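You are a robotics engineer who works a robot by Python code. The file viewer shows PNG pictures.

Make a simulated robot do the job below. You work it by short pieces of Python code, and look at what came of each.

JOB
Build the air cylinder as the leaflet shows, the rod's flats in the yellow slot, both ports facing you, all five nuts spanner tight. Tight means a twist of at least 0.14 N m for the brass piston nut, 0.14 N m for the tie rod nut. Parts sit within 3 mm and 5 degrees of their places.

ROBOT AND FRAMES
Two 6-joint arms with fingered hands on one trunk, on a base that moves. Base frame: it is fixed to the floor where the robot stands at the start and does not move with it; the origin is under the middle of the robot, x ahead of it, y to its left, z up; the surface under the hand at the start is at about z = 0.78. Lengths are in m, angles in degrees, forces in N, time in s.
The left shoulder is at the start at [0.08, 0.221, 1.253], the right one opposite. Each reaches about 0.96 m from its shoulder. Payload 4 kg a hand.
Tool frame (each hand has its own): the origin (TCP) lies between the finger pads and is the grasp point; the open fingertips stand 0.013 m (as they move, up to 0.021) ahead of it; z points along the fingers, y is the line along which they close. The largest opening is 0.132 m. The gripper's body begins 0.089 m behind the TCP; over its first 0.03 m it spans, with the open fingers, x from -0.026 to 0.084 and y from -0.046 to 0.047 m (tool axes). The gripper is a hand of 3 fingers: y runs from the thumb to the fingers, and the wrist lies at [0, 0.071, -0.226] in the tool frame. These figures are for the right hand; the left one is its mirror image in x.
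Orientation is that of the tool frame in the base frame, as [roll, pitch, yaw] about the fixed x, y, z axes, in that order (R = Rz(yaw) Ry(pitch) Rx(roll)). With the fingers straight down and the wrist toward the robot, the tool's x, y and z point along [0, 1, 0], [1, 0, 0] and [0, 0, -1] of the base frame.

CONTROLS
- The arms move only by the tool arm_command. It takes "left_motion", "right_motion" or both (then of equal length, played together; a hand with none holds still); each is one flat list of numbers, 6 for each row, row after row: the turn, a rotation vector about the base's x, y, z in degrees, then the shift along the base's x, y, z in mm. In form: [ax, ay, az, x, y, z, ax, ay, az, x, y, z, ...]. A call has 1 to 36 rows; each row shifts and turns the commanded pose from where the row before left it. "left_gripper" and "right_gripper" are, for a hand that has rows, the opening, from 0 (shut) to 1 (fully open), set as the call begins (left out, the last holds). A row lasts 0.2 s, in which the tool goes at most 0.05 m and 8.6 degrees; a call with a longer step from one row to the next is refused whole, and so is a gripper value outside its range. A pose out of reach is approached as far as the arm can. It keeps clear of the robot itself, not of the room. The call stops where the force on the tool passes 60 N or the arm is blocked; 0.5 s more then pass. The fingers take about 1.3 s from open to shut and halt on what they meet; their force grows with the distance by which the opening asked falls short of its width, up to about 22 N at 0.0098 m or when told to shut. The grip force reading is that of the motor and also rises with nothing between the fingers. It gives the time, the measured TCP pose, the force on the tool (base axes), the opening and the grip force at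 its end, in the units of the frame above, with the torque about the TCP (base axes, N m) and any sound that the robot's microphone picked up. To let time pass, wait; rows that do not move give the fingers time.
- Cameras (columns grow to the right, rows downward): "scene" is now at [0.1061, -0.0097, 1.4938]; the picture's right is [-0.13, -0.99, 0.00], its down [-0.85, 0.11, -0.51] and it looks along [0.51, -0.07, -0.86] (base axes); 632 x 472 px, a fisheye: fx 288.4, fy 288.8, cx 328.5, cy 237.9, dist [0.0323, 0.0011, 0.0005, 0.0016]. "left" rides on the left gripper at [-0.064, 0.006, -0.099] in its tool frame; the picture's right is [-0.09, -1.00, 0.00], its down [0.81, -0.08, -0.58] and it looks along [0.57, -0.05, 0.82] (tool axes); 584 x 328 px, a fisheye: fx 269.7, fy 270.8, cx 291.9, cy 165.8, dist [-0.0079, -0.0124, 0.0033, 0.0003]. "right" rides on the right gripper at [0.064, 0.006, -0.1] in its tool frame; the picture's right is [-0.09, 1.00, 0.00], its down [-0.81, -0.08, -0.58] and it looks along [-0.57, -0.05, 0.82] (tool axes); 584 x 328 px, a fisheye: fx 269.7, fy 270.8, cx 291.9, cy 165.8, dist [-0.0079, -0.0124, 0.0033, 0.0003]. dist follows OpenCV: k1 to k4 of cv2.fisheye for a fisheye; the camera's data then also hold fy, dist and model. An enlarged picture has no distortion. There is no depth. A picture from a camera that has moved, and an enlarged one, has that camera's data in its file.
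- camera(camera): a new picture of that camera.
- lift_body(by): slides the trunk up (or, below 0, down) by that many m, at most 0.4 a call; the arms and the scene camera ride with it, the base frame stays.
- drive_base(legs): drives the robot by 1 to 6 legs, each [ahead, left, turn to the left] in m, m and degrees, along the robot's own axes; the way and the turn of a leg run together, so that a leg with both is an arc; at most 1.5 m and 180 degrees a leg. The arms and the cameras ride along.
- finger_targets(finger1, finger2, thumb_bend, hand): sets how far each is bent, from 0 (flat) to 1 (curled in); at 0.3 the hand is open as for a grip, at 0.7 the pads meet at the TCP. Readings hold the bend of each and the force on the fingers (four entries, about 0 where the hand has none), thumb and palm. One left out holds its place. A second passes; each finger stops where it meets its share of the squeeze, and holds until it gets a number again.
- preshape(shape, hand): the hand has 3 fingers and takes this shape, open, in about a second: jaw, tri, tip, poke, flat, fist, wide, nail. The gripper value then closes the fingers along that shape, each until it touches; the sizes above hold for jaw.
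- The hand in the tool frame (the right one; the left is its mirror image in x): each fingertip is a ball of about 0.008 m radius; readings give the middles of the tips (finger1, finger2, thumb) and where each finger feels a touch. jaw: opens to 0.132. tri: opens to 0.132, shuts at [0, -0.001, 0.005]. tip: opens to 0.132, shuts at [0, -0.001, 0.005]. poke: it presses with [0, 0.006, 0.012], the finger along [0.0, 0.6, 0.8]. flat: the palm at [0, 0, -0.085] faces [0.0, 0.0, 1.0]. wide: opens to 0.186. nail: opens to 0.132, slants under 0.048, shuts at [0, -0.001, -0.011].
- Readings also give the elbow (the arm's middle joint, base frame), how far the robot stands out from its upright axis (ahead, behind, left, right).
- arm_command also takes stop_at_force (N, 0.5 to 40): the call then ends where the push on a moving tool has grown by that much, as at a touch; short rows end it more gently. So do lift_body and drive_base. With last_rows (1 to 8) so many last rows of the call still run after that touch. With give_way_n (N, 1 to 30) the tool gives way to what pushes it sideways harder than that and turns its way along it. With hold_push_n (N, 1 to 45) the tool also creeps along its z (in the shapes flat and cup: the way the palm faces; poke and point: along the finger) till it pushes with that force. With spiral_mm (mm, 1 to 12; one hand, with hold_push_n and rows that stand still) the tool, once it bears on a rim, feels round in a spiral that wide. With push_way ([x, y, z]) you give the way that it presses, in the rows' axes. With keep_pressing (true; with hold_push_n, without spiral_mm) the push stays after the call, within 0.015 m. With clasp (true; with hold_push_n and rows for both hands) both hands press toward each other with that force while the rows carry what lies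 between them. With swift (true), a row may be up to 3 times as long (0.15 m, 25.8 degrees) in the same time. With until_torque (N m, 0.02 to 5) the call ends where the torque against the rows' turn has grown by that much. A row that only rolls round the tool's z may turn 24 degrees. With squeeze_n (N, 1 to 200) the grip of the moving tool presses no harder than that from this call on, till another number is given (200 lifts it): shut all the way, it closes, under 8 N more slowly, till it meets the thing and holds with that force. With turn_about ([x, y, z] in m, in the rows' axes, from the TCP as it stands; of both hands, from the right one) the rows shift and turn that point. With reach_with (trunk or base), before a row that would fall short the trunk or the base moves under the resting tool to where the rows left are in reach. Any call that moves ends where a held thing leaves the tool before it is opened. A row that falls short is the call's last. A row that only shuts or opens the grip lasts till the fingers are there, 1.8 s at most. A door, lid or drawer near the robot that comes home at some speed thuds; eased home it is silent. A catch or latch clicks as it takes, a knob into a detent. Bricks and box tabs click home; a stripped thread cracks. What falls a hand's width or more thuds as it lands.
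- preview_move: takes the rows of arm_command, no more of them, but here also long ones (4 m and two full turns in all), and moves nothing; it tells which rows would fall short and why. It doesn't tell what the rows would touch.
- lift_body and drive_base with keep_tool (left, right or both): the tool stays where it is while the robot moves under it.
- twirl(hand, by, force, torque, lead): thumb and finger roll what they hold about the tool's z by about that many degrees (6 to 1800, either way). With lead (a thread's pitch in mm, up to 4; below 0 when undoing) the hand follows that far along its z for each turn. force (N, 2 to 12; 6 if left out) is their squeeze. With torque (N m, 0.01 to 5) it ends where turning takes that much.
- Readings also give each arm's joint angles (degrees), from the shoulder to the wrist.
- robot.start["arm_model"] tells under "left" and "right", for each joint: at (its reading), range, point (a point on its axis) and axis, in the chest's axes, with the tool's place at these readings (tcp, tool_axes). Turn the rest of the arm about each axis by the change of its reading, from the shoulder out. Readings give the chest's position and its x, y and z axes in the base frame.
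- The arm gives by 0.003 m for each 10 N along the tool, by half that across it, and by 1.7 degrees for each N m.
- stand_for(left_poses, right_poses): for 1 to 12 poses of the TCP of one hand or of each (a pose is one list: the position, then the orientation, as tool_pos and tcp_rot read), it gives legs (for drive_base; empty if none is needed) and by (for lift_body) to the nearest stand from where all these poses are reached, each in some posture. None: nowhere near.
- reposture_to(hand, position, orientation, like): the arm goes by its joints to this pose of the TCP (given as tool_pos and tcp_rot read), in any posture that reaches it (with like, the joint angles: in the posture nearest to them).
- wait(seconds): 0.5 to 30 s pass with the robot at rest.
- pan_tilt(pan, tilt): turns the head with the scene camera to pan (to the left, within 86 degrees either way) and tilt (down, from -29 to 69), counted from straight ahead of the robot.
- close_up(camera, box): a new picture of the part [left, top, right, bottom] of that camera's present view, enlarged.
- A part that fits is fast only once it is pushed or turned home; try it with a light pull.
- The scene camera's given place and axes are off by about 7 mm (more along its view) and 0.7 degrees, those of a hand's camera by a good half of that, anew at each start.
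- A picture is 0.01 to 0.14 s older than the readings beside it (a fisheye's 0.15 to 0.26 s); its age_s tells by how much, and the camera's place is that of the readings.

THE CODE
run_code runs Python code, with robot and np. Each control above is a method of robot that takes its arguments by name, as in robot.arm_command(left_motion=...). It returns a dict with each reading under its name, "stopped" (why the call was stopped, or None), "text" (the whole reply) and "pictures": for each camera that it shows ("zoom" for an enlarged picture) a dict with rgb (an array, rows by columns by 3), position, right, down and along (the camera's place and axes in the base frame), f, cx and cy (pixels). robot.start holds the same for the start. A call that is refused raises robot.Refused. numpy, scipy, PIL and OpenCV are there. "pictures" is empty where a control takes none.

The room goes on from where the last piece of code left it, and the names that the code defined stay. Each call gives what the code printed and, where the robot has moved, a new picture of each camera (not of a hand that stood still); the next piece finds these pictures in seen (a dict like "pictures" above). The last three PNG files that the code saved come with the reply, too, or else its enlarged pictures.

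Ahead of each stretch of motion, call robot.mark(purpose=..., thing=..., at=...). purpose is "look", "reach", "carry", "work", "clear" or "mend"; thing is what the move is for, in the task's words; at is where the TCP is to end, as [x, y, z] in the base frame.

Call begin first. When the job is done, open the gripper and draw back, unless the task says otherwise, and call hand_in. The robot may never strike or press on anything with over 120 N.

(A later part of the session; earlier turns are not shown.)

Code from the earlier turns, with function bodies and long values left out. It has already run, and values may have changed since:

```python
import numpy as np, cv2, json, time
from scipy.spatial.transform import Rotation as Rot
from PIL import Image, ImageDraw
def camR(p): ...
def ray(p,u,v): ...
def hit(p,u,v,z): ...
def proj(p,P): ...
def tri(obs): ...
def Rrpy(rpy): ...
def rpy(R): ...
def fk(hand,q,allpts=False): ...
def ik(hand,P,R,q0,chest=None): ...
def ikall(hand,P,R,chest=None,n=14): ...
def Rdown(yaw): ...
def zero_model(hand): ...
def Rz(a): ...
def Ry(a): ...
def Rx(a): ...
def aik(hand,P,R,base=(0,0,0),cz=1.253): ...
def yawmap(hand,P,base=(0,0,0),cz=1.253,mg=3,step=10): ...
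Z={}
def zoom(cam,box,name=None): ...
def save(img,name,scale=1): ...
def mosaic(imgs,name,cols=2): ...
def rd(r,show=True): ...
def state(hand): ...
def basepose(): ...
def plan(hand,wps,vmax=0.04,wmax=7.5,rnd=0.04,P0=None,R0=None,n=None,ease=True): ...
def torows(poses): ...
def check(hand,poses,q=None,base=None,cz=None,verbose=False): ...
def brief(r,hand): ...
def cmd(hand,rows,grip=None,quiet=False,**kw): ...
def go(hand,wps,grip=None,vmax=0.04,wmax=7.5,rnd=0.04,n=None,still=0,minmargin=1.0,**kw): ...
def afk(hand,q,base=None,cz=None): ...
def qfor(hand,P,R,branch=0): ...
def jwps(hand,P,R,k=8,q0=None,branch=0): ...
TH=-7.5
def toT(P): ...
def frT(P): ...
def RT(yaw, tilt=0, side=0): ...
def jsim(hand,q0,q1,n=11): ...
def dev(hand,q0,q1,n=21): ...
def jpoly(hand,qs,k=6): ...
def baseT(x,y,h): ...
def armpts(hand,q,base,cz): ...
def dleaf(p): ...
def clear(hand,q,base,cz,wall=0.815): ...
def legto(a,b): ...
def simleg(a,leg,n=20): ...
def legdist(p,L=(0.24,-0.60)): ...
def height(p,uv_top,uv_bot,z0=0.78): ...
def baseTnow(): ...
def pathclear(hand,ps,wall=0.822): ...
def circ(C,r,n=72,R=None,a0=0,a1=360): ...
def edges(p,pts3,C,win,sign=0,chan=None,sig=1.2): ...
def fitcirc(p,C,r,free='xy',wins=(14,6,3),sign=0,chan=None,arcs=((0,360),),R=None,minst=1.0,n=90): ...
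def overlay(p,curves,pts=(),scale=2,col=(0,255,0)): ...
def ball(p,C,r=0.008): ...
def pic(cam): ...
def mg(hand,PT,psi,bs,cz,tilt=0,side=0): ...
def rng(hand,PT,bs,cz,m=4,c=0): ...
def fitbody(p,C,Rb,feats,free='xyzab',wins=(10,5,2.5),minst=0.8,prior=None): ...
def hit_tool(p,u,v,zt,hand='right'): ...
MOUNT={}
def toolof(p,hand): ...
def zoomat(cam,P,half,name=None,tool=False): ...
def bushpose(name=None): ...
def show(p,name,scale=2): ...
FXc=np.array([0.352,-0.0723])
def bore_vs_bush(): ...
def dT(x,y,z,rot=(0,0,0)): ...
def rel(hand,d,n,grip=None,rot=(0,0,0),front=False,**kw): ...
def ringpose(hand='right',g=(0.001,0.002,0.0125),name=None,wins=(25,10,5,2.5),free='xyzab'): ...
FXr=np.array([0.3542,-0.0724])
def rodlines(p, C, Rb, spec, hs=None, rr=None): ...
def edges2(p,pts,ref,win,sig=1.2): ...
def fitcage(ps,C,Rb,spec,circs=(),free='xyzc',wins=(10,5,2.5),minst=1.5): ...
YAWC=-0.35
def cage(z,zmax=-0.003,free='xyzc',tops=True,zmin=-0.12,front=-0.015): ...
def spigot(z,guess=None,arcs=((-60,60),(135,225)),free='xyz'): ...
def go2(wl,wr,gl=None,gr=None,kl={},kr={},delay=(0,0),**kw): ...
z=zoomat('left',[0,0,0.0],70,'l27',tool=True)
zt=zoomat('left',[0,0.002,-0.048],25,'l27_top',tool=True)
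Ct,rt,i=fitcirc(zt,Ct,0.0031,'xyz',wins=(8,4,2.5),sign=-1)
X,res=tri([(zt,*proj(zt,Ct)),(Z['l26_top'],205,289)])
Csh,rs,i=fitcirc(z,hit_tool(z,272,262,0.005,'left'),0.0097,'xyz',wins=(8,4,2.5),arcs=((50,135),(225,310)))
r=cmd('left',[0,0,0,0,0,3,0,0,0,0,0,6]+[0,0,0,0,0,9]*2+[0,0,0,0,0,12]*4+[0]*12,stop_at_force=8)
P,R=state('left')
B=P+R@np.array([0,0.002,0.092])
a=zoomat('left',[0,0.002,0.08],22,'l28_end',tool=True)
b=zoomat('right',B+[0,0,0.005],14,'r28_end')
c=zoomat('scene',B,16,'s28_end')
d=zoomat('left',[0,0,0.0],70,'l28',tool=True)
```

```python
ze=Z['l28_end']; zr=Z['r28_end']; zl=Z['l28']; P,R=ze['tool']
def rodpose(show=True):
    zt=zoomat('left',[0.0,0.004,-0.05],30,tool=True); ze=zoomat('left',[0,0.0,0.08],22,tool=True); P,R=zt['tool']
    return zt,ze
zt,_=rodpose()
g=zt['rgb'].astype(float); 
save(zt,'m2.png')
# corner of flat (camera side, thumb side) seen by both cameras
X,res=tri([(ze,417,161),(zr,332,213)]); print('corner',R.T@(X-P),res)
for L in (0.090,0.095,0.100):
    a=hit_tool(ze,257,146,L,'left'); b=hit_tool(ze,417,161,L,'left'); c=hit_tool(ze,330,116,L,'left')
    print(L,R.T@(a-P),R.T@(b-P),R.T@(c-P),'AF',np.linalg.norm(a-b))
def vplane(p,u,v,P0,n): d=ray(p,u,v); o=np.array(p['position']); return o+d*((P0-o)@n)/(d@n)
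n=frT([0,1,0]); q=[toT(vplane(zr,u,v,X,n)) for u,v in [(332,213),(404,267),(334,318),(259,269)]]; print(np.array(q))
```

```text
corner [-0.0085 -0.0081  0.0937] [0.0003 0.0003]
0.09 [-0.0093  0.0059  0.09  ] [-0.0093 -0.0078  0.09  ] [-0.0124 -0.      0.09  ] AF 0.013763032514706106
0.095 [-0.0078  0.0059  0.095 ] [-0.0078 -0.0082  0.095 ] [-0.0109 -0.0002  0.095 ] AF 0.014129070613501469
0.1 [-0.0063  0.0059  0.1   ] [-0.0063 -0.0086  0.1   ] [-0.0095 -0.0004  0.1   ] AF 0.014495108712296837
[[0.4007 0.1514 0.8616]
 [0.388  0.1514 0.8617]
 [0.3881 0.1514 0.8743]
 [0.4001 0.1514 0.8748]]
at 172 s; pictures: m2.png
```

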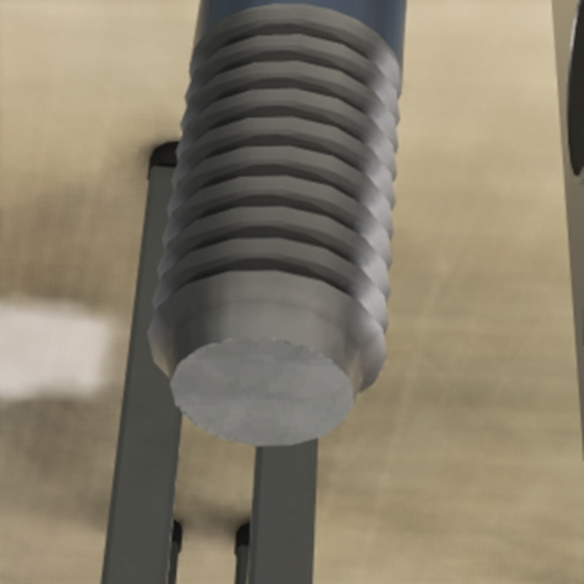

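```python
def rodtop(zt,g):
    P,R=zt['tool']
    Ct,rt,i=fitcirc(zt,P+R@np.array(g),0.0031,'xy',wins=(25,10,4),R=R)
    Ct,rt,i=fitcirc(zt,Ct,0.0031,'xyz',wins=(6,4,2.5),R=R); return R.T@(Ct-P),i
P,R=zt['tool']; top,i=rodtop(zt,R.T@(hit_tool(zt,263,392,-0.051,'left')-P)); print(top,i)
for zz in (-0.049,-0.051,-0.053): print(zz,R.T@(hit_tool(zt,263,392,zz,'left')-P),np.linalg.norm(hit_tool(zt,171,384,zz,'left')-hit_tool(zt,354,398,zz,'left')))
for zz in (0.0,-0.002,-0.004): print('shoulder',zz,R.T@(hit_tool(zl,264,312,zz,'left')-P),np.linalg.norm(hit_tool(zl,172,305,zz,'left')-hit_tool(zl,356,318,zz,'left')))
bot=np.array([-0.0019,-0.00115,0.094]); ax=(bot-top)/np.linalg.norm(bot-top); print('axis',ax,'len',np.linalg.norm(bot-top))
def Ralign(R0,ax):
    # tool rotation near R0 that makes the tool-frame axis ax point straight down
    a=R0@ax; v=np.cross(a,[0,0,-1.]); s=np.linalg.norm(v)
    return Rot.from_rotvec(v/s*np.arcsin(s)).as_matrix()@R0 if s>1e-9 else R0
Rg=Ralign(RT(180+YAWC),ax); tg=frT([*FXr,1.035])-Rg@bot; print(toT(tg),rpy(Rz(-TH)@Rg))
w=[(frT([0.39,0.14,1.02]),RT(195)),(frT([0.375,0.06,1.125]),RT(197)),(np.array([tg[0],tg[1],1.133]),Rg),(np.array([tg[0],tg[1],1.06]),Rg)]
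ps=plan('left',w,vmax=0.03,wmax=4,rnd=0.012); print(check('left',ps,verbose=True))
```

```text
[ 0.0028  0.0048 -0.0528] {'rms': 0.54, 'n': 71, 'inl': 54}
-0.049 [ 0.0085  0.0048 -0.049 ] 0.0069699519621197565
-0.051 [ 0.0055  0.0048 -0.051 ] 0.006685464126931195
-0.053 [ 0.0024  0.0049 -0.053 ] 0.006400976291742634
shoulder 0.0 [0.0027 0.0029 0.    ] 0.02063171500111968
shoulder -0.002 [ 0.0013  0.0029 -0.002 ] 0.02021065959293357
shoulder -0.004 [-0.0001  0.003  -0.004 ] 0.01978960418474745
axis [-0.032  -0.0407  0.9987] len 0.147039693938578
[ 0.3553 -0.0751  1.129 ] [177.6657  -1.8359 179.6874]
[0.41  0.107 0.953] [  14.   -5.    0.  107.   41. -108.   87.] 7
[0.409 0.104 0.962] [  14.   -6.    0.  109.   41. -108.   90.] 7
[0.408 0.099 0.979] [  13.   -6.    0.  113.   42. -107.   95.] 8
[0.407 0.094 0.997] [  13.   -7.    0.  116.   42. -107.  101.] 8
[0.405 0.089 1.015] [  12.   -7.    0.  120.   42. -106.  106.] 9
[0.4   0.073 1.04 ] [   9.   -7.    0.  124.   42. -106.  112.] 9
[0.395 0.056 1.063] [   6.   -7.    0.  128.   42. -107.  118.] 8
[0.389 0.039 1.087] [   2.   -6.    0.  131.   41. -109.  123.] 6
[0.383 0.022 1.11 ] [  -1.   -4.    0.  134.   41. -110.  129.] 5
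[ 0.376 -0.001  1.126] [  -6.   -3.    0.  136.   40. -111.  133.] 4
[ 0.368 -0.03   1.127] [ -11.   -1.    0.  135.   39. -111.  135.] 4
[ 0.36  -0.058  1.129] [ -17.    0.    0.  134.   38. -111.  136.] 4
[ 0.352 -0.086  1.131] [ -22.    2.    0.  132.   37. -111.  137.] 4
[ 0.344 -0.115  1.132] [ -27.    4.    0.  130.   37. -111.  138.] 4
[ 0.342 -0.121  1.104] [ -28.    2.    0.  127.   36. -107.  135.] 8
[ 0.342 -0.121  1.075] [ -28.   -0.    0.  124.   35. -103.  132.] 12
[ 0.342 -0.121  1.06 ] [ -28.   -1.    0.  122.   34. -101.  130.] 14
(np.float64(3.7), np.float64(6.0), array([ -28.,   -1.,    0.,  122.,   34., -101.,  130.]))
at 172 s; pictures: none, as the robot has not moved
```

```python
ax=np.array([-0.025,-0.041,1]); ax/=np.linalg.norm(ax)
Rg=Ralign(RT(180+YAWC),ax); tg=frT([*FXr,0.956])-Rg@bot; tT=toT(tg); print(tT)
w=[(frT([0.378,0.125,1.0]),RT(190)),(frT([tT[0],0.04,1.05]),Rz(6)@Rg),(tg,Rg)]
print(check('left',plan('left',w,vmax=0.03,wmax=4,rnd=0.012)))
r=go('left',w,vmax=0.03,wmax=4,rnd=0.012,still=1); print(toT(r['left_tool_pos']))
zs=zoomat('left',frT([*FXc,0.90]),42,'l29'); zt,ze=rodpose(); 
P,R=state('left'); b=zoomat('right',P+R@bot,25,'r29')
mosaic([zs,ze,zt,b],'m1.png')
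```

```text
[ 0.3546 -0.0751  1.05  ]
(np.float64(6.5), np.float64(6.6), array([-28.,  -2.,   0., 121.,  34., -99., 129.]))
t 174.9 stopped: None | left pos [0.3431, -0.1209, 1.0508] rot [177.6, -1.4, 171.9] F [0.1, 0.3, -2.7] M [0.0, -0.01, -0.05] open 0.0105 grip 17.1 ff [10.8, 6.6, 0.0, 0.0, 14.8, 0.0] q [-27.9, -2.4, 0.0, 121.5, 33.9, -99.0, 129.2]
   > left_touch: [[-0.0092, 0.0092, 0.0053], [0.0064, 0.0068, 0.0054], [-0.0011, -0.0062, 0.0046]]
   > left joints allow a turn about the tool's z of: [20.0, -40.0]
   > stops so far: 1
[ 0.3559 -0.0751  1.0508]
at 175 s; pictures: scene, left, m1.png
```

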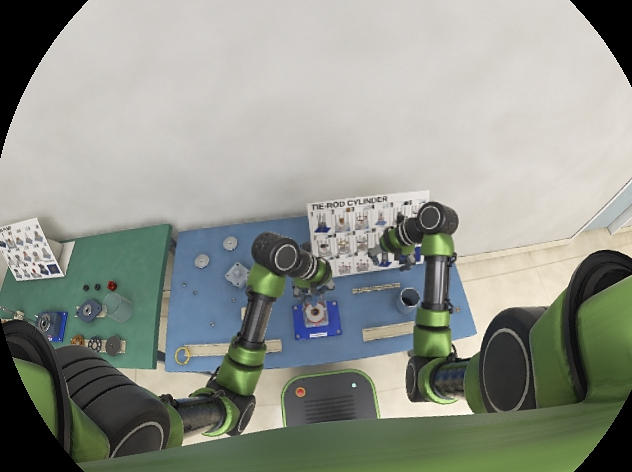

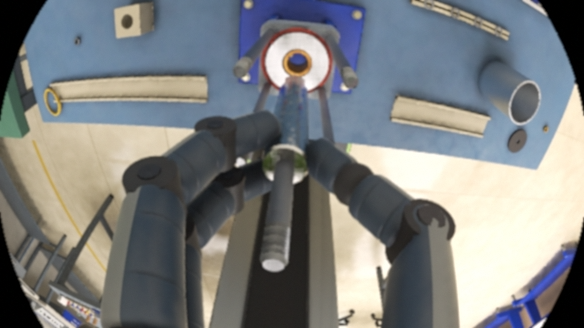

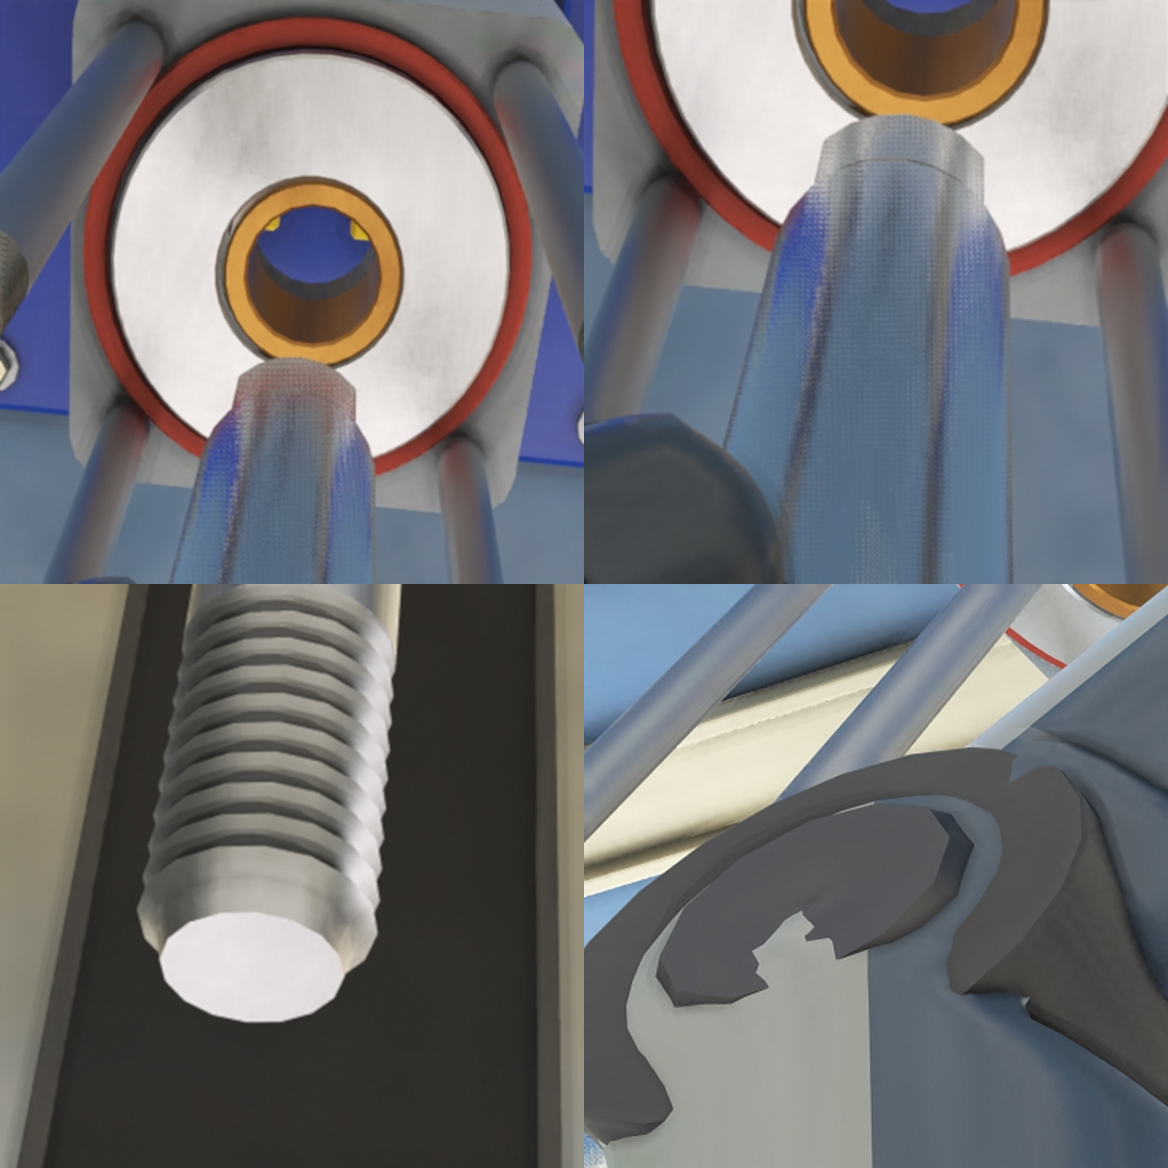

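```python
gold=(1,0.3,-1)
def bushc(z,arcs=((0,360),)):
    Cs,cvs=spigot(z,arcs=((-70,70),(60,140),(220,300)))
    Cb,rb,i=fitcirc(z,Cs,0.0137,'xyr',sign=-1,chan=gold,wins=(6,3),arcs=arcs); print('bush',toT(Cb),rb,i); return Cb
def rodbot(ze,a,b):
    P,R=ze['tool']; A=hit_tool(ze,*a,0.094,'left'); B=hit_tool(ze,*b,0.094,'left'); u=(B-A); af=np.linalg.norm(u); u/=af
    n=np.cross(u,R[:,2]); n*=np.sign(n@R[:,0]); c=(A+B)/2+n*0.00635; ut=toT(u)
    print('rod bottom in tool',R.T@(c-P),'AF',round(af,4),'yaw of chord',np.degrees(np.arctan2(ut[0],-ut[1])).round(1)); return c
Cb=bushc(zs,((-120,120),)); Bt=rodbot(ze,(237,143),(400,160)); print('bush - rod',toT(Cb-Bt)*1000)
P,R=zt['tool']; top,i=rodtop(zt,R.T@(hit_tool(zt,253,383,-0.0525,'left')-P)); a=Bt-(P+R@top); print(top,i,'axis (bench)',toT(a/np.linalg.norm(a)))
```

```text
spigot [ 0.355  -0.0746  0.889 ] {'med': 0.58, 'n': 117, 'inl': 82}
bush [ 0.3547 -0.075   0.889 ] 0.013575994478010209 {'rms': 0.16, 'n': 60, 'inl': 60}
rod bottom in tool [-0.0018 -0.0015  0.094 ] AF 0.0143 yaw of chord -1.2
bush - rod [  0.6638  -0.7519 -68.6809]
[ 0.002   0.0054 -0.053 ] {'rms': 0.81, 'n': 67, 'inl': 39} axis (bench) [ 0.0003 -0.0047 -1.    ]
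at 175 s; pictures: none, as the robot has not moved
```

```python
r=cmd('left',dT(0.5,-0.6,-5)+dT(0,0,-5)*11,stop_at_force=3); print(toT(r['left_tool_pos']))
zs=zoomat('left',frT([*FXc,0.895]),50,'l30'); zt,ze=rodpose()
Cb=bushc(zs,((-100,100),)); mosaic([zs,ze],'m1.png')
```

```text
t 177.9 stopped: None | left pos [0.3453, -0.122, 0.9895] rot [177.6, -1.4, 171.9] F [0.2, 0.3, -2.8] M [-0.01, 0.01, 0.0] open 0.0105 grip 17.3 ff [10.8, 6.7, 0.1, 0.0, 14.7, 0.1] q [-27.8, -5.1, 0.0, 113.8, 33.5, -90.3, 123.4]
   > left_touch: [[-0.009, 0.0091, 0.0051], [0.0065, 0.0072, 0.0048], [-0.0001, -0.007, 0.0041]]
   > left joints allow a turn about the tool's z of: [40.0, -40.0]
   > stops so far: 1
[ 0.3583 -0.0759  0.9895]
spigot [ 0.3551 -0.0753  0.8882] {'med': 0.52, 'n': 116, 'inl': 71}
bush [ 0.3548 -0.0757  0.8882] 0.013581736865157715 {'rms': 0.18, 'n': 43, 'inl': 40}
at 178 s; pictures: scene, left, m1.png
```

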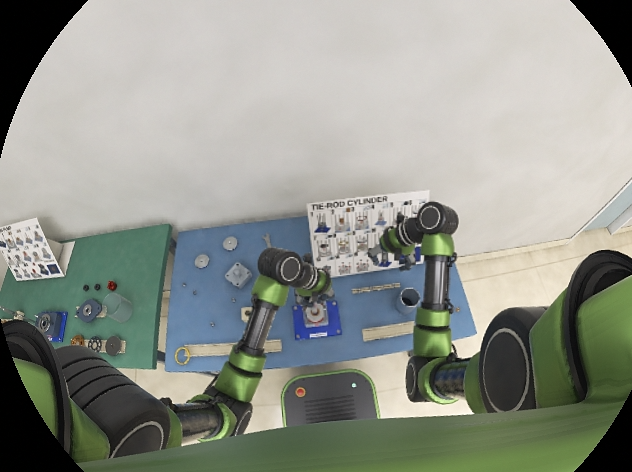

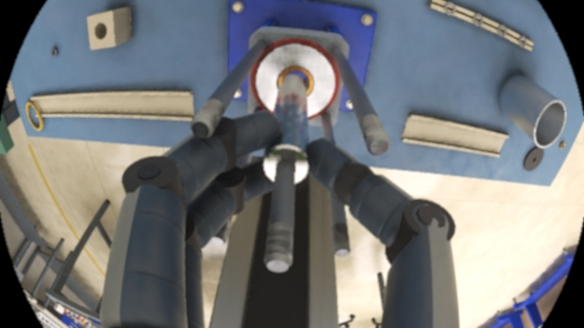

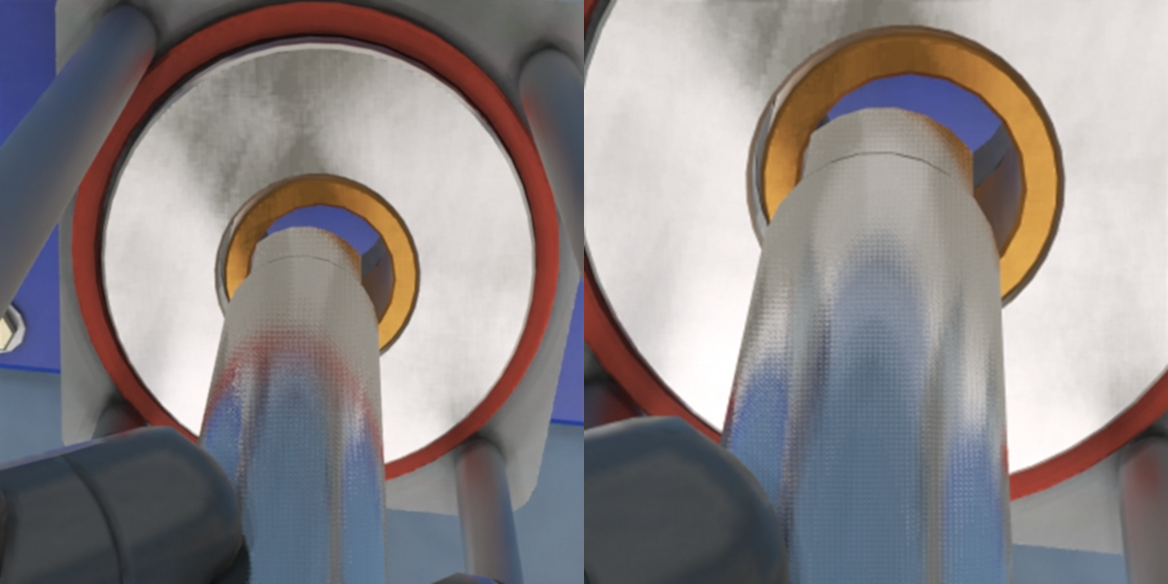

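```python
Bt=rodbot(ze,(228,133),(387,152)); print(toT(Bt), toT(Cb), toT(Cb-Bt)*1000)
```

```text
rod bottom in tool [-0.0024 -0.0004  0.094 ] AF 0.014 yaw of chord -2.0
[ 0.3556 -0.0736  0.8979] [ 0.3548 -0.0757  0.8882] [-0.8541 -2.1503 -9.7312]
at 178 s; pictures: none, as the robot has not moved
```

```python
robot.mark(purpose='carry',thing='rod into the bush, flats to the yellow slot',at=[0.3443,-0.1238,0.905])
r=cmd('left',dT(-0.8,-2.0,-2)+dT(0,0,-3))
zs=zoomat('left',frT([0.3548,-0.0757,0.888]),50,'l31')
ze=zoomat('left',[0,0.0,0.085],22,'l32',tool=True)
Cb=bushc(zs)
save(mosaic([zs['rgb'],ze['rgb']]),'a.png') if False else None
```

```text
t 178.6 stopped: None | left pos [0.3427, -0.1239, 0.9856] rot [177.6, -1.4, 171.9] F [0.1, 0.1, -3.2] M [0.01, 0.03, 0.01] open 0.0105 grip 17.0 ff [10.9, 6.7, 0.1, 0.0, 14.7, 0.0] q [-28.2, -5.3, 0.0, 113.2, 33.4, -89.4, 123.3]
   > left_touch: [[-0.0096, 0.01, 0.0053], [0.0066, 0.0072, 0.0049], [-0.0011, -0.0067, 0.004]]
   > left joints allow a turn about the tool's z of: [40.0, -40.0]
   > stops so far: 1
spigot [ 0.3534 -0.0745  0.8899] {'med': 1.08, 'n': 47, 'inl': 23}
bush [ 0.3539 -0.0752  0.8899] 0.013915898501177857 {'rms': 1.08, 'n': 23, 'inl': 10}
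at 179 s; pictures: scene, left, 372_zoom.png, 373_zoom.png
```

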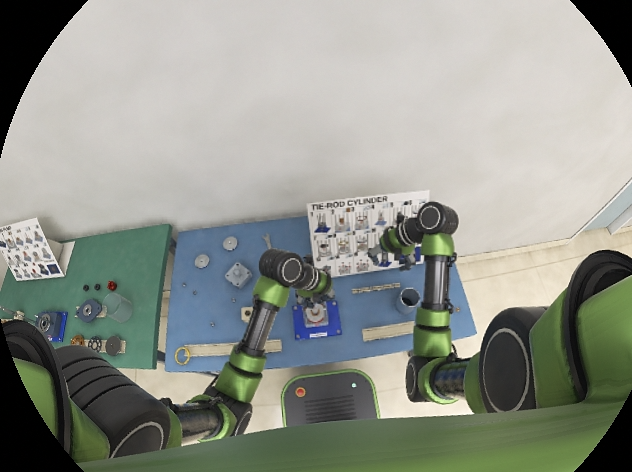

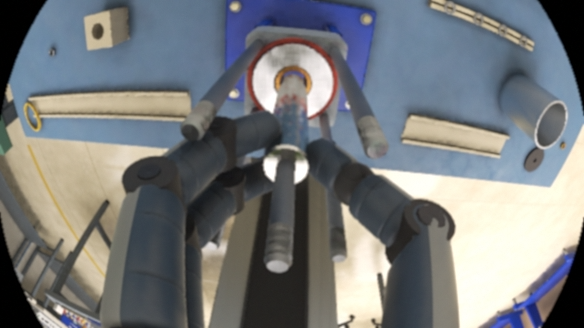

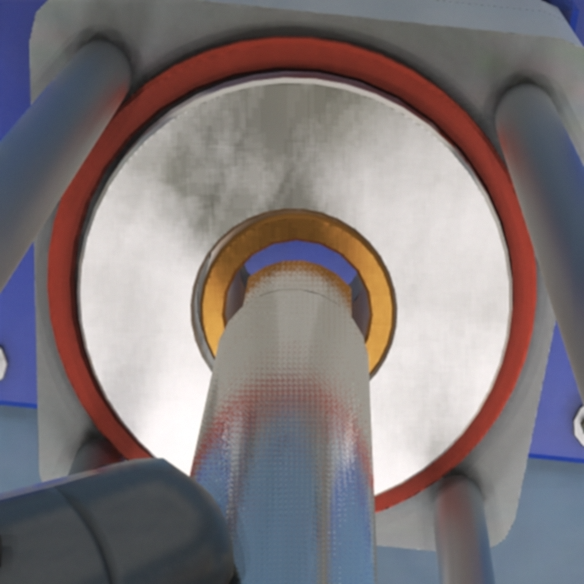

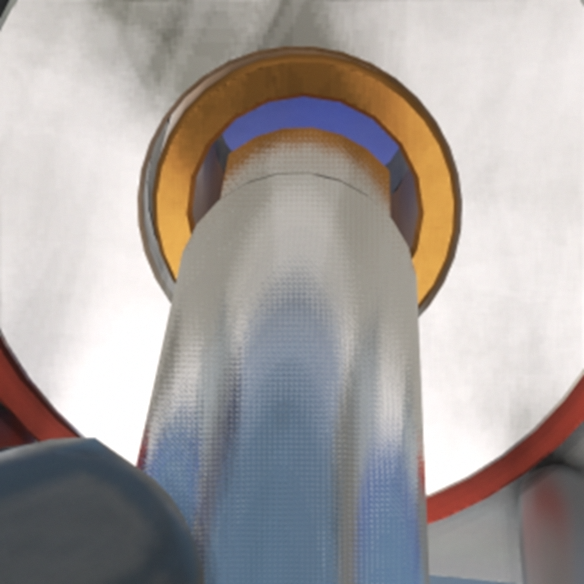

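```python
Bt=rodbot(ze,(226,157),(388,168)); print(toT(Bt))
# bore points picked
pts=[(190,215),(205,150),(222,128),(270,101),(305,97),(345,104),(395,140),(420,190),(422,235)]
for zb in (0.886,0.888,0.890):
    Q=np.array([toT(hit(ze,u,v,zb)) for u,v in pts])
    A=np.c_[2*Q[:,0],2*Q[:,1],np.ones(len(Q))]; s=np.linalg.lstsq(A,(Q[:,:2]**2).sum(1),rcond=None)[0]
    print(zb,s[:2],np.sqrt(s[2]+s[0]**2+s[1]**2))
print(toT(ze['tool'][0]), rpy(ze['tool'][1]))
print(toT(hit_tool(ze,305,128,0.094,'left')), toT(hit_tool(ze,305,173,0.081,'left')))
```

```text
rod bottom in tool [-0.0026 -0.0006  0.094 ] AF 0.0142 yaw of chord 1.0
[ 0.3547 -0.0764  0.8933]
0.886 [ 0.3538 -0.0765] 0.010764657902683742
0.888 [ 0.3545 -0.0765] 0.010655869040607394
0.89 [ 0.3552 -0.0766] 0.010547080178524846
[ 0.3544 -0.0796  0.9873] [177.671   -1.3612 172.0849]
[ 0.364  -0.0759  0.8931] [ 0.3644 -0.0763  0.9061]
at 179 s; pictures: none, as the robot has not moved
```

```python
rows=[]
for k in range(16): rows+=dT(0,0,-5)
r=cmd('left',rows,stop_at_force=7)
z1=zoomat('scene',frT([0.355,-0.075,0.85]),30,'s40')
```

```text
t 182.3 stopped: None | left pos [0.3419, -0.1235, 0.9055] rot [177.6, -1.4, 172.0] F [-3.0, 0.5, -1.4] M [0.04, -0.05, 0.0] open 0.0104 grip 16.8 ff [10.9, 7.9, 0.0, 0.0, 14.7, 0.9] q [-28.2, -6.4, 0.0, 100.8, 34.0, -78.2, 115.8]
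   > left_touch: [[-0.0092, 0.0101, 0.005], [0.008, 0.0072, 0.0062], [-0.0006, -0.007, 0.0041]]
   > left joints allow a turn about the tool's z of: [60.0, -40.0]
   > stops so far: 1
at 182 s; pictures: scene, left, 377_zoom.png
```

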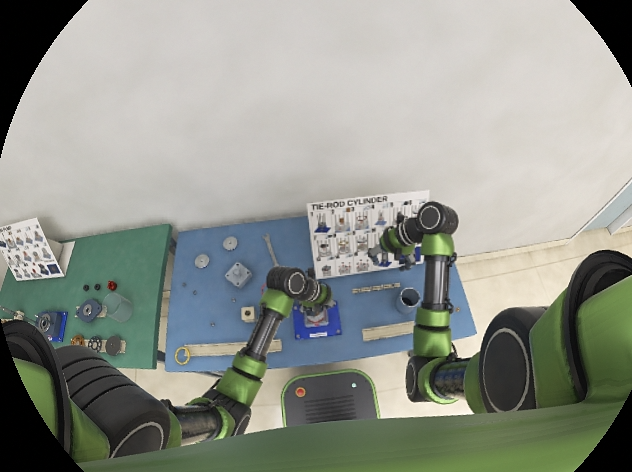

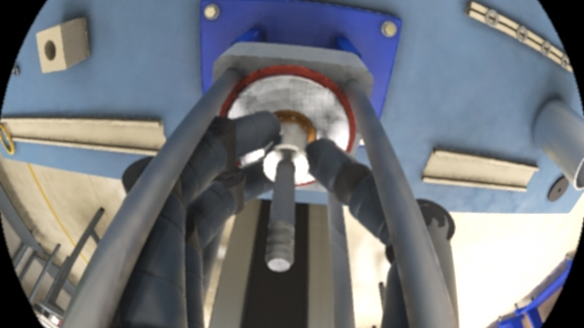

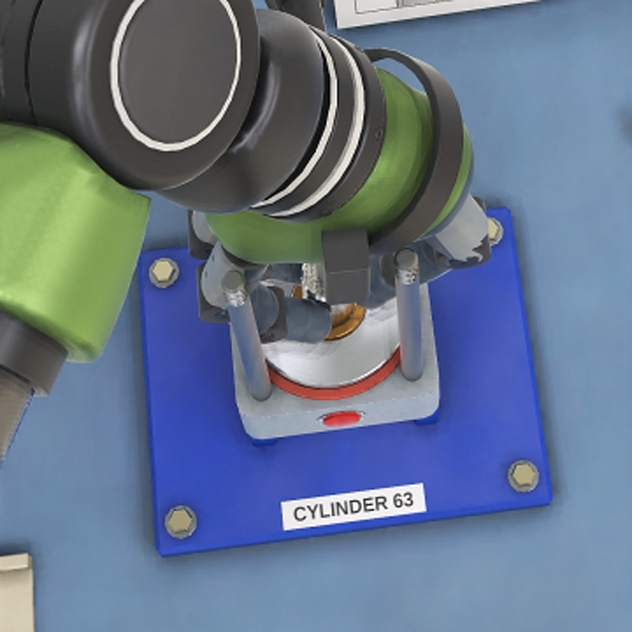

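```python
r=cmd('left',dT(0.8,0,-1.0)+[0.0]*6*4,grip=0.17,squeeze_n=200)
zt=zoomat('left',[0.0,0.004,-0.025],60,'l33',tool=True)
```

```text
t 183.4 stopped: None | left pos [0.3429, -0.1226, 0.904] rot [177.5, -1.1, 172.0] F [-1.8, 0.6, 0.1] M [0.0, -0.23, 0.05] open 0.0205 grip 0.2 ff [0.2, 0.1, 0.0, 0.0, 0.0, 2.1] q [-28.3, -6.4, 0.0, 100.5, 34.0, -77.7, 115.6]
   > left_mean force: [-3.22, 0.92, 0.41]
   > right_mean force: [-0.06, 0.02, 0.1]
   > left joints allow a turn about the tool's z of: [60.0, -40.0]
   > stops so far: 1
at 183 s; pictures: scene, left, 381_zoom.png
```

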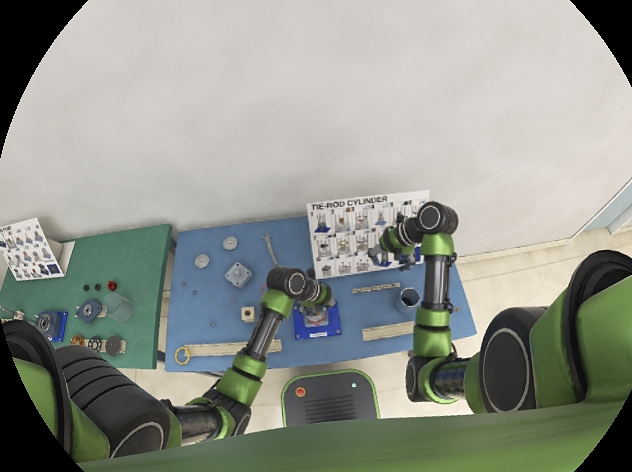

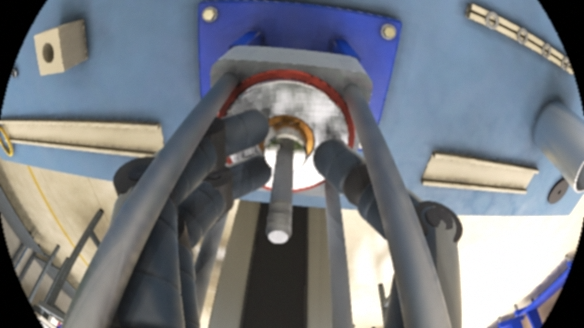

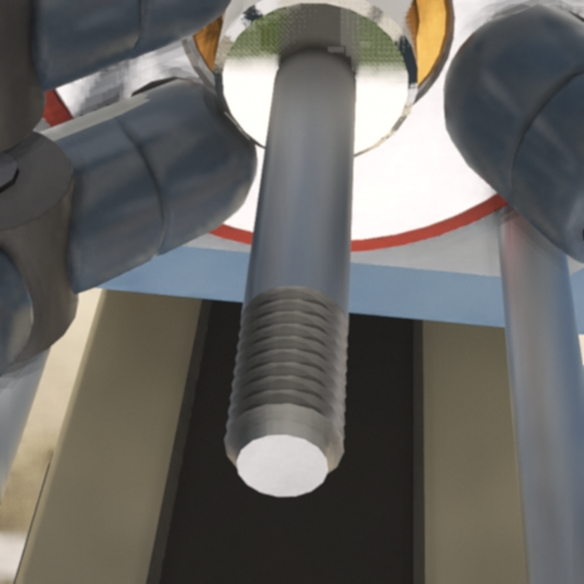

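```python
zt2=zoomat('left',[0.0,0.004,-0.005],62,'l34',tool=True)
P,R=zt2['tool']; print(toT(P))
Ct,rt,i=fitcirc(zt,hit_tool(zt,282,465,-0.046,'left'),0.0031,'xy',wins=(25,10,4))
Ct,rt,i=fitcirc(zt,Ct,0.0031,'xyz',wins=(6,4,2.5)); print('top',toT(Ct),i)
print(list(Z.keys()))
pr=pic('right'); save(pr,'r.png',2); save(zt2,'a.png')
```

```text
[ 0.3541 -0.0777  0.9058]
top [ 0.3552 -0.0752  0.9496] {'rms': 0.5, 'n': 90, 'inl': 80}
['s0_fix', 's0_rod', 's0_cap', 's0_span', 's0_wash', 's0_oring', 's0_disc', 'l0_disc', 'l0_disc2', 'r0_fix270', 'r0_fix250', 's1_leafL', 's1_leafR', 's1_cap', 'l1_cap', 'r1_leaf', 's2_leafL', 's2_leafR', 's2_L', 's2_R', 'l2', 's2_tube', 's2_yel', 's2_fix', 's2_rod', 's3_L', 's3_R', 'l3_bush', 'l3_leaf', 's3_legR', 's3_legL', 's3_base', 'l3_col', 's3_leafTR', 'r3_wall', 's3_wall', 's3_wallL', 'r4_bush', 's4_leaf', 'r5_bush', 'r5_mag', 'r5_all', 'r5_stand', 's5_hand', 's5_leaf', 's5_fix', 'r6_bush', 'r6_mag', 'r6_leaf', 'r6_front', 's6_fix', 's6_R', 's6_L', 'r6_wall', 's7_wall', 's7_end', 's7_gap', 'r7_both', 'r7_mag', 'r7_bush', 'r7_wall', 'l7_fix', 'r8_mag', 'r8_bush', 'r8_th', 'r8_fi', 's9_gap', 'r9_mag', 'r10_mag', 'r11_mag', 'r12_oring', 'r12_brass', 'r12_bump', 'l12_hand', 'r13_oring', 'r13_brass', 'r13_rack', 'r13_cord', 'r14_bush', 'r15_bush', 'r16_bush', 'r17_fix', 'r17_spig', 's17_fix', 'l17_fix', 'l17_cap', 'l17_rod', 'l17_yel', 'l17_span', 'r18_all', 'r18_spig', 'r18_BL', 'r18_BR', 's18', 'r19', 'r20', 'r21', 'r22', 'r23', 'r24_ring', 'r24_spig', 'r25', 'l26_rod', 'l26_top', 'l26_blk', 'r26_rod', 'l27', 'l27_top', 'l28_end', 'r28_end', 's28_end', 'l28', 'l29', 'r29', 'l30', 'l31', 'l32', 's40', 'l33', 'l34']
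at 183 s; pictures: r.png, a.png
```

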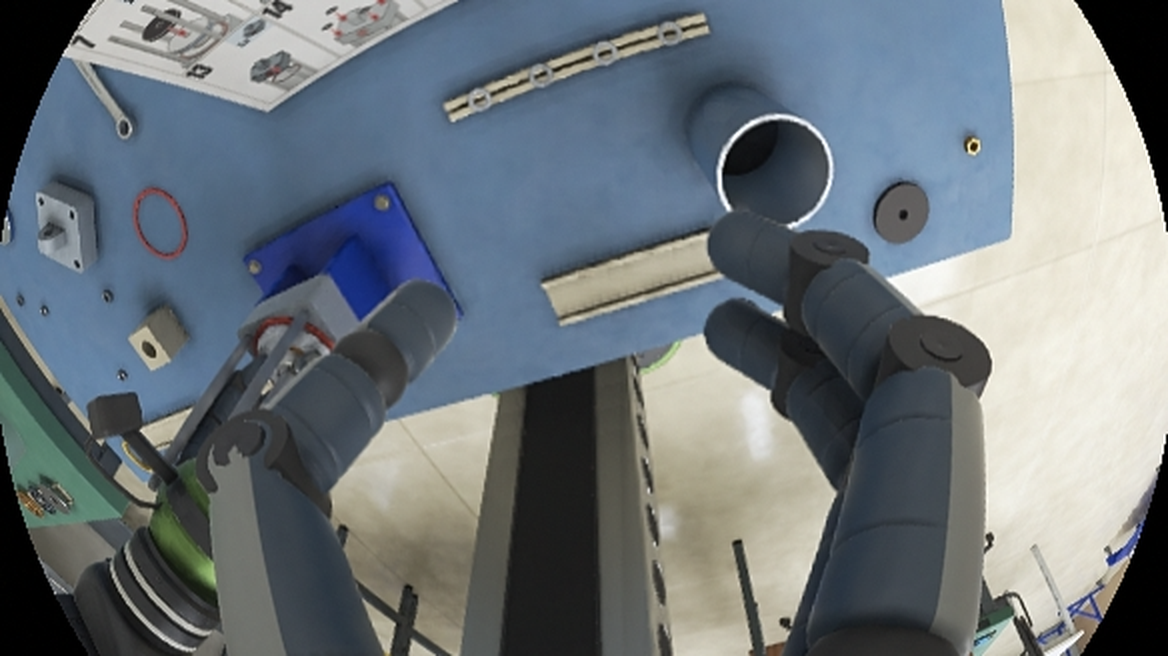

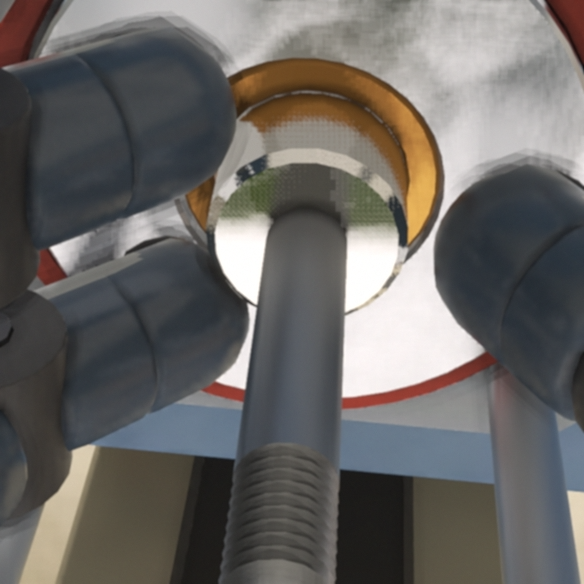

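```python
p=pic('scene')
z=zoom('scene',[305,190,385,280],'s41')
save(z,'a.png')
mosaic([Z['r6_leaf'],Z['s5_leaf'],Z['s4_leaf'],Z['r1_leaf']],'b.png')
mosaic([Z['s1_leafL'],Z['s1_leafR'],Z['s2_leafL'],Z['s2_leafR']],'c.png')
```

```text
at 183 s; pictures: a.png, b.png, c.png
```

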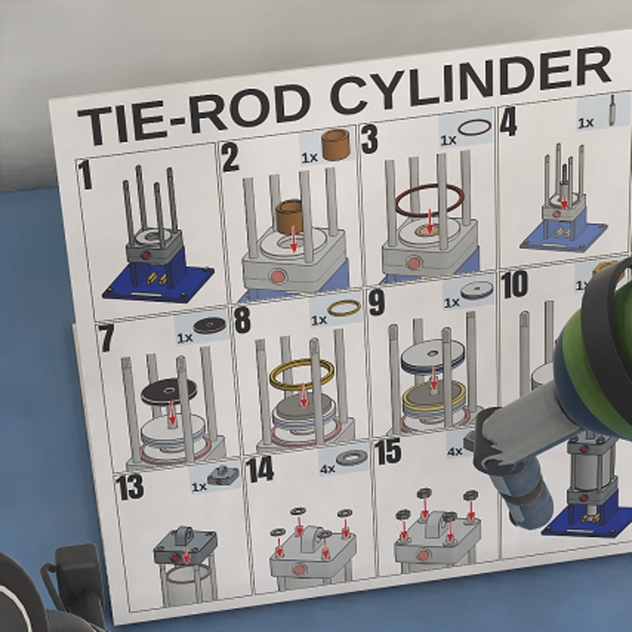

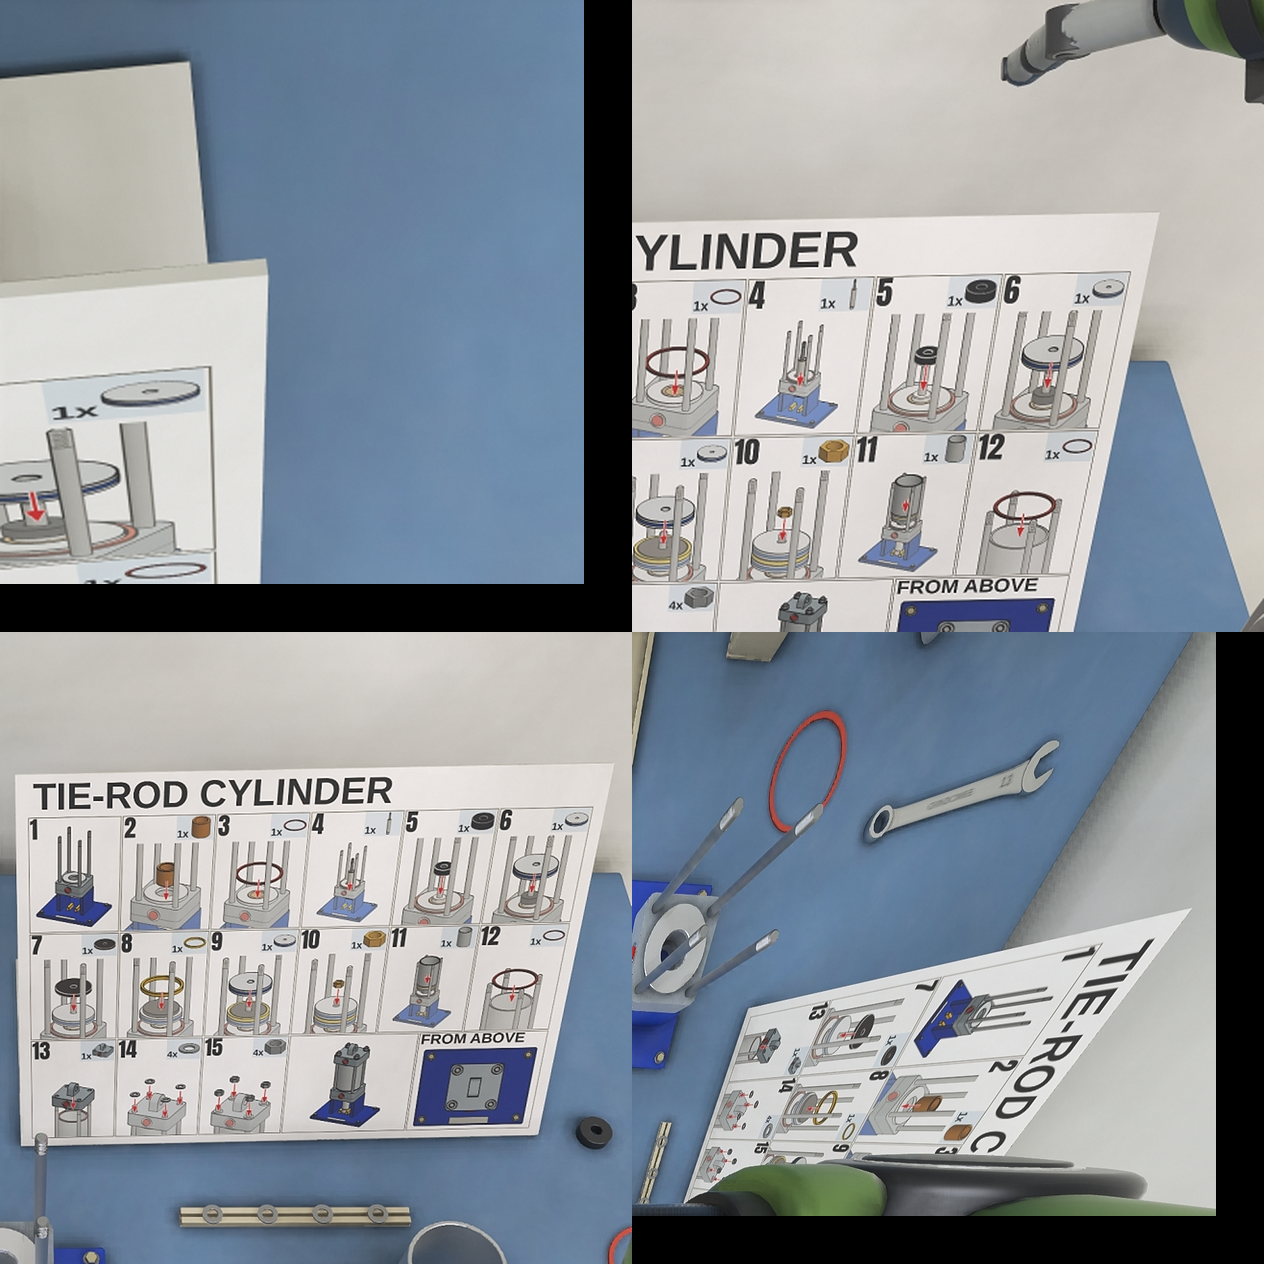

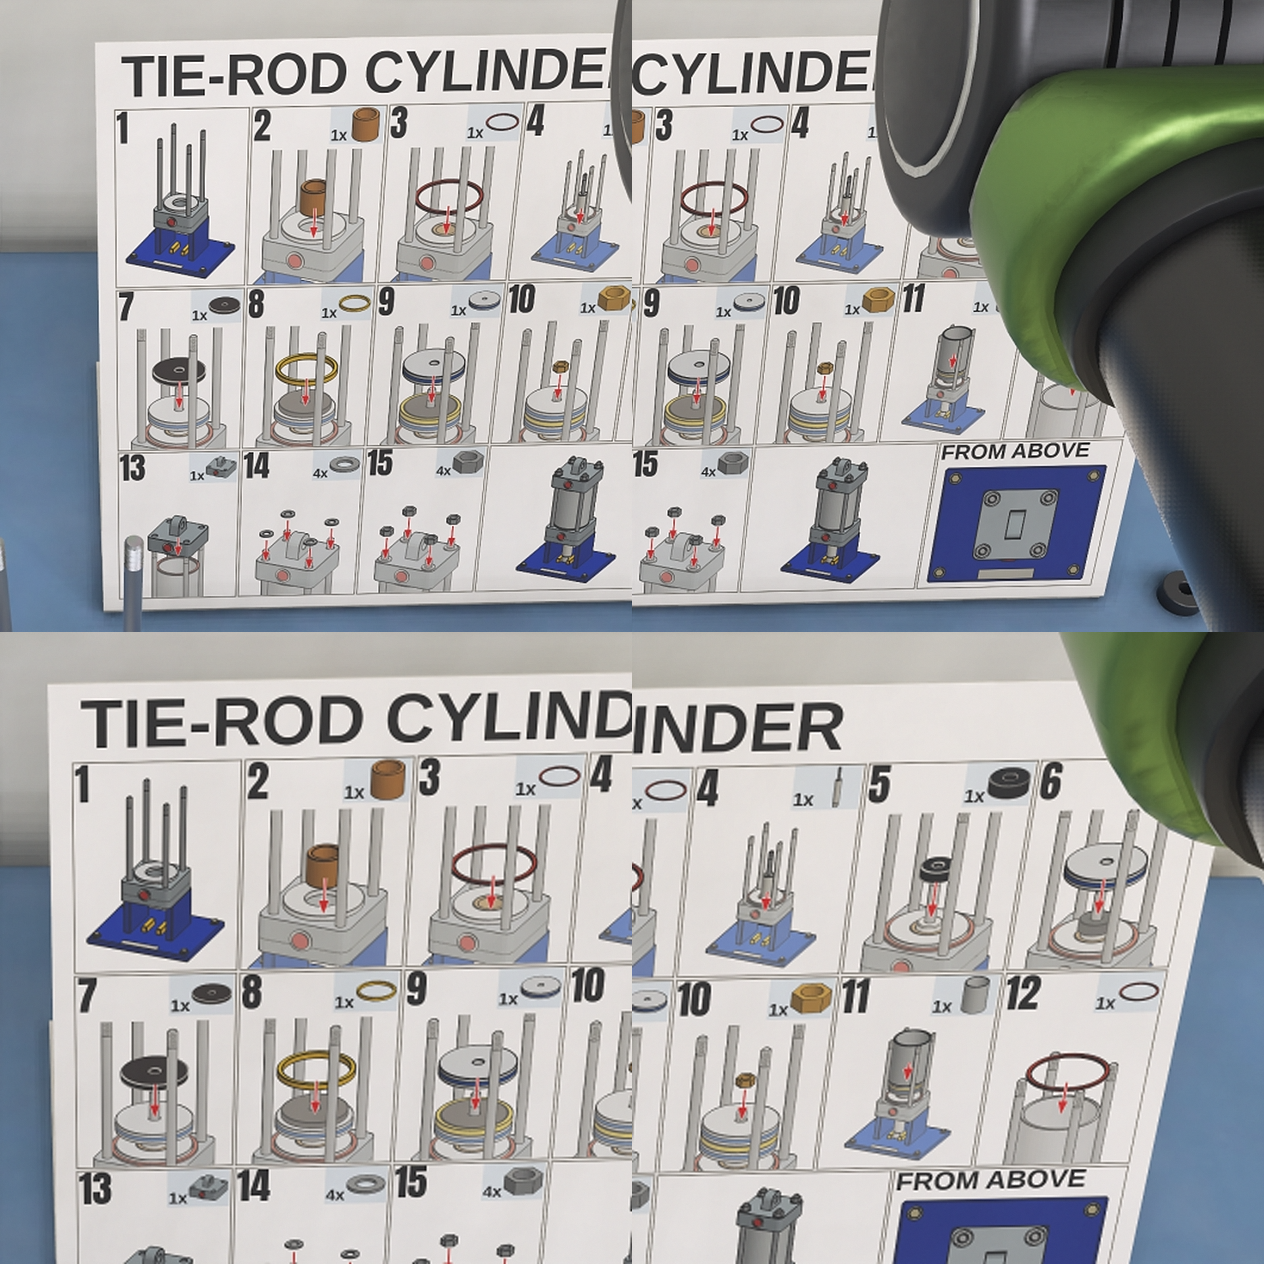

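```python
a=Image.fromarray(Z['s2_leafR']['rgb']).crop((215,220,365,345)).resize((900,750),Image.BICUBIC); a.save('a.png')
z=zoom('scene',[314,211,334,231],'s42'); save(z,'b.png')
a=Image.fromarray(Z['r6_leaf']['rgb']).crop((0,400,220,584)).resize((880,736),Image.BICUBIC); a.save('c.png')
```

```text
at 183 s; pictures: a.png, b.png, c.png
```

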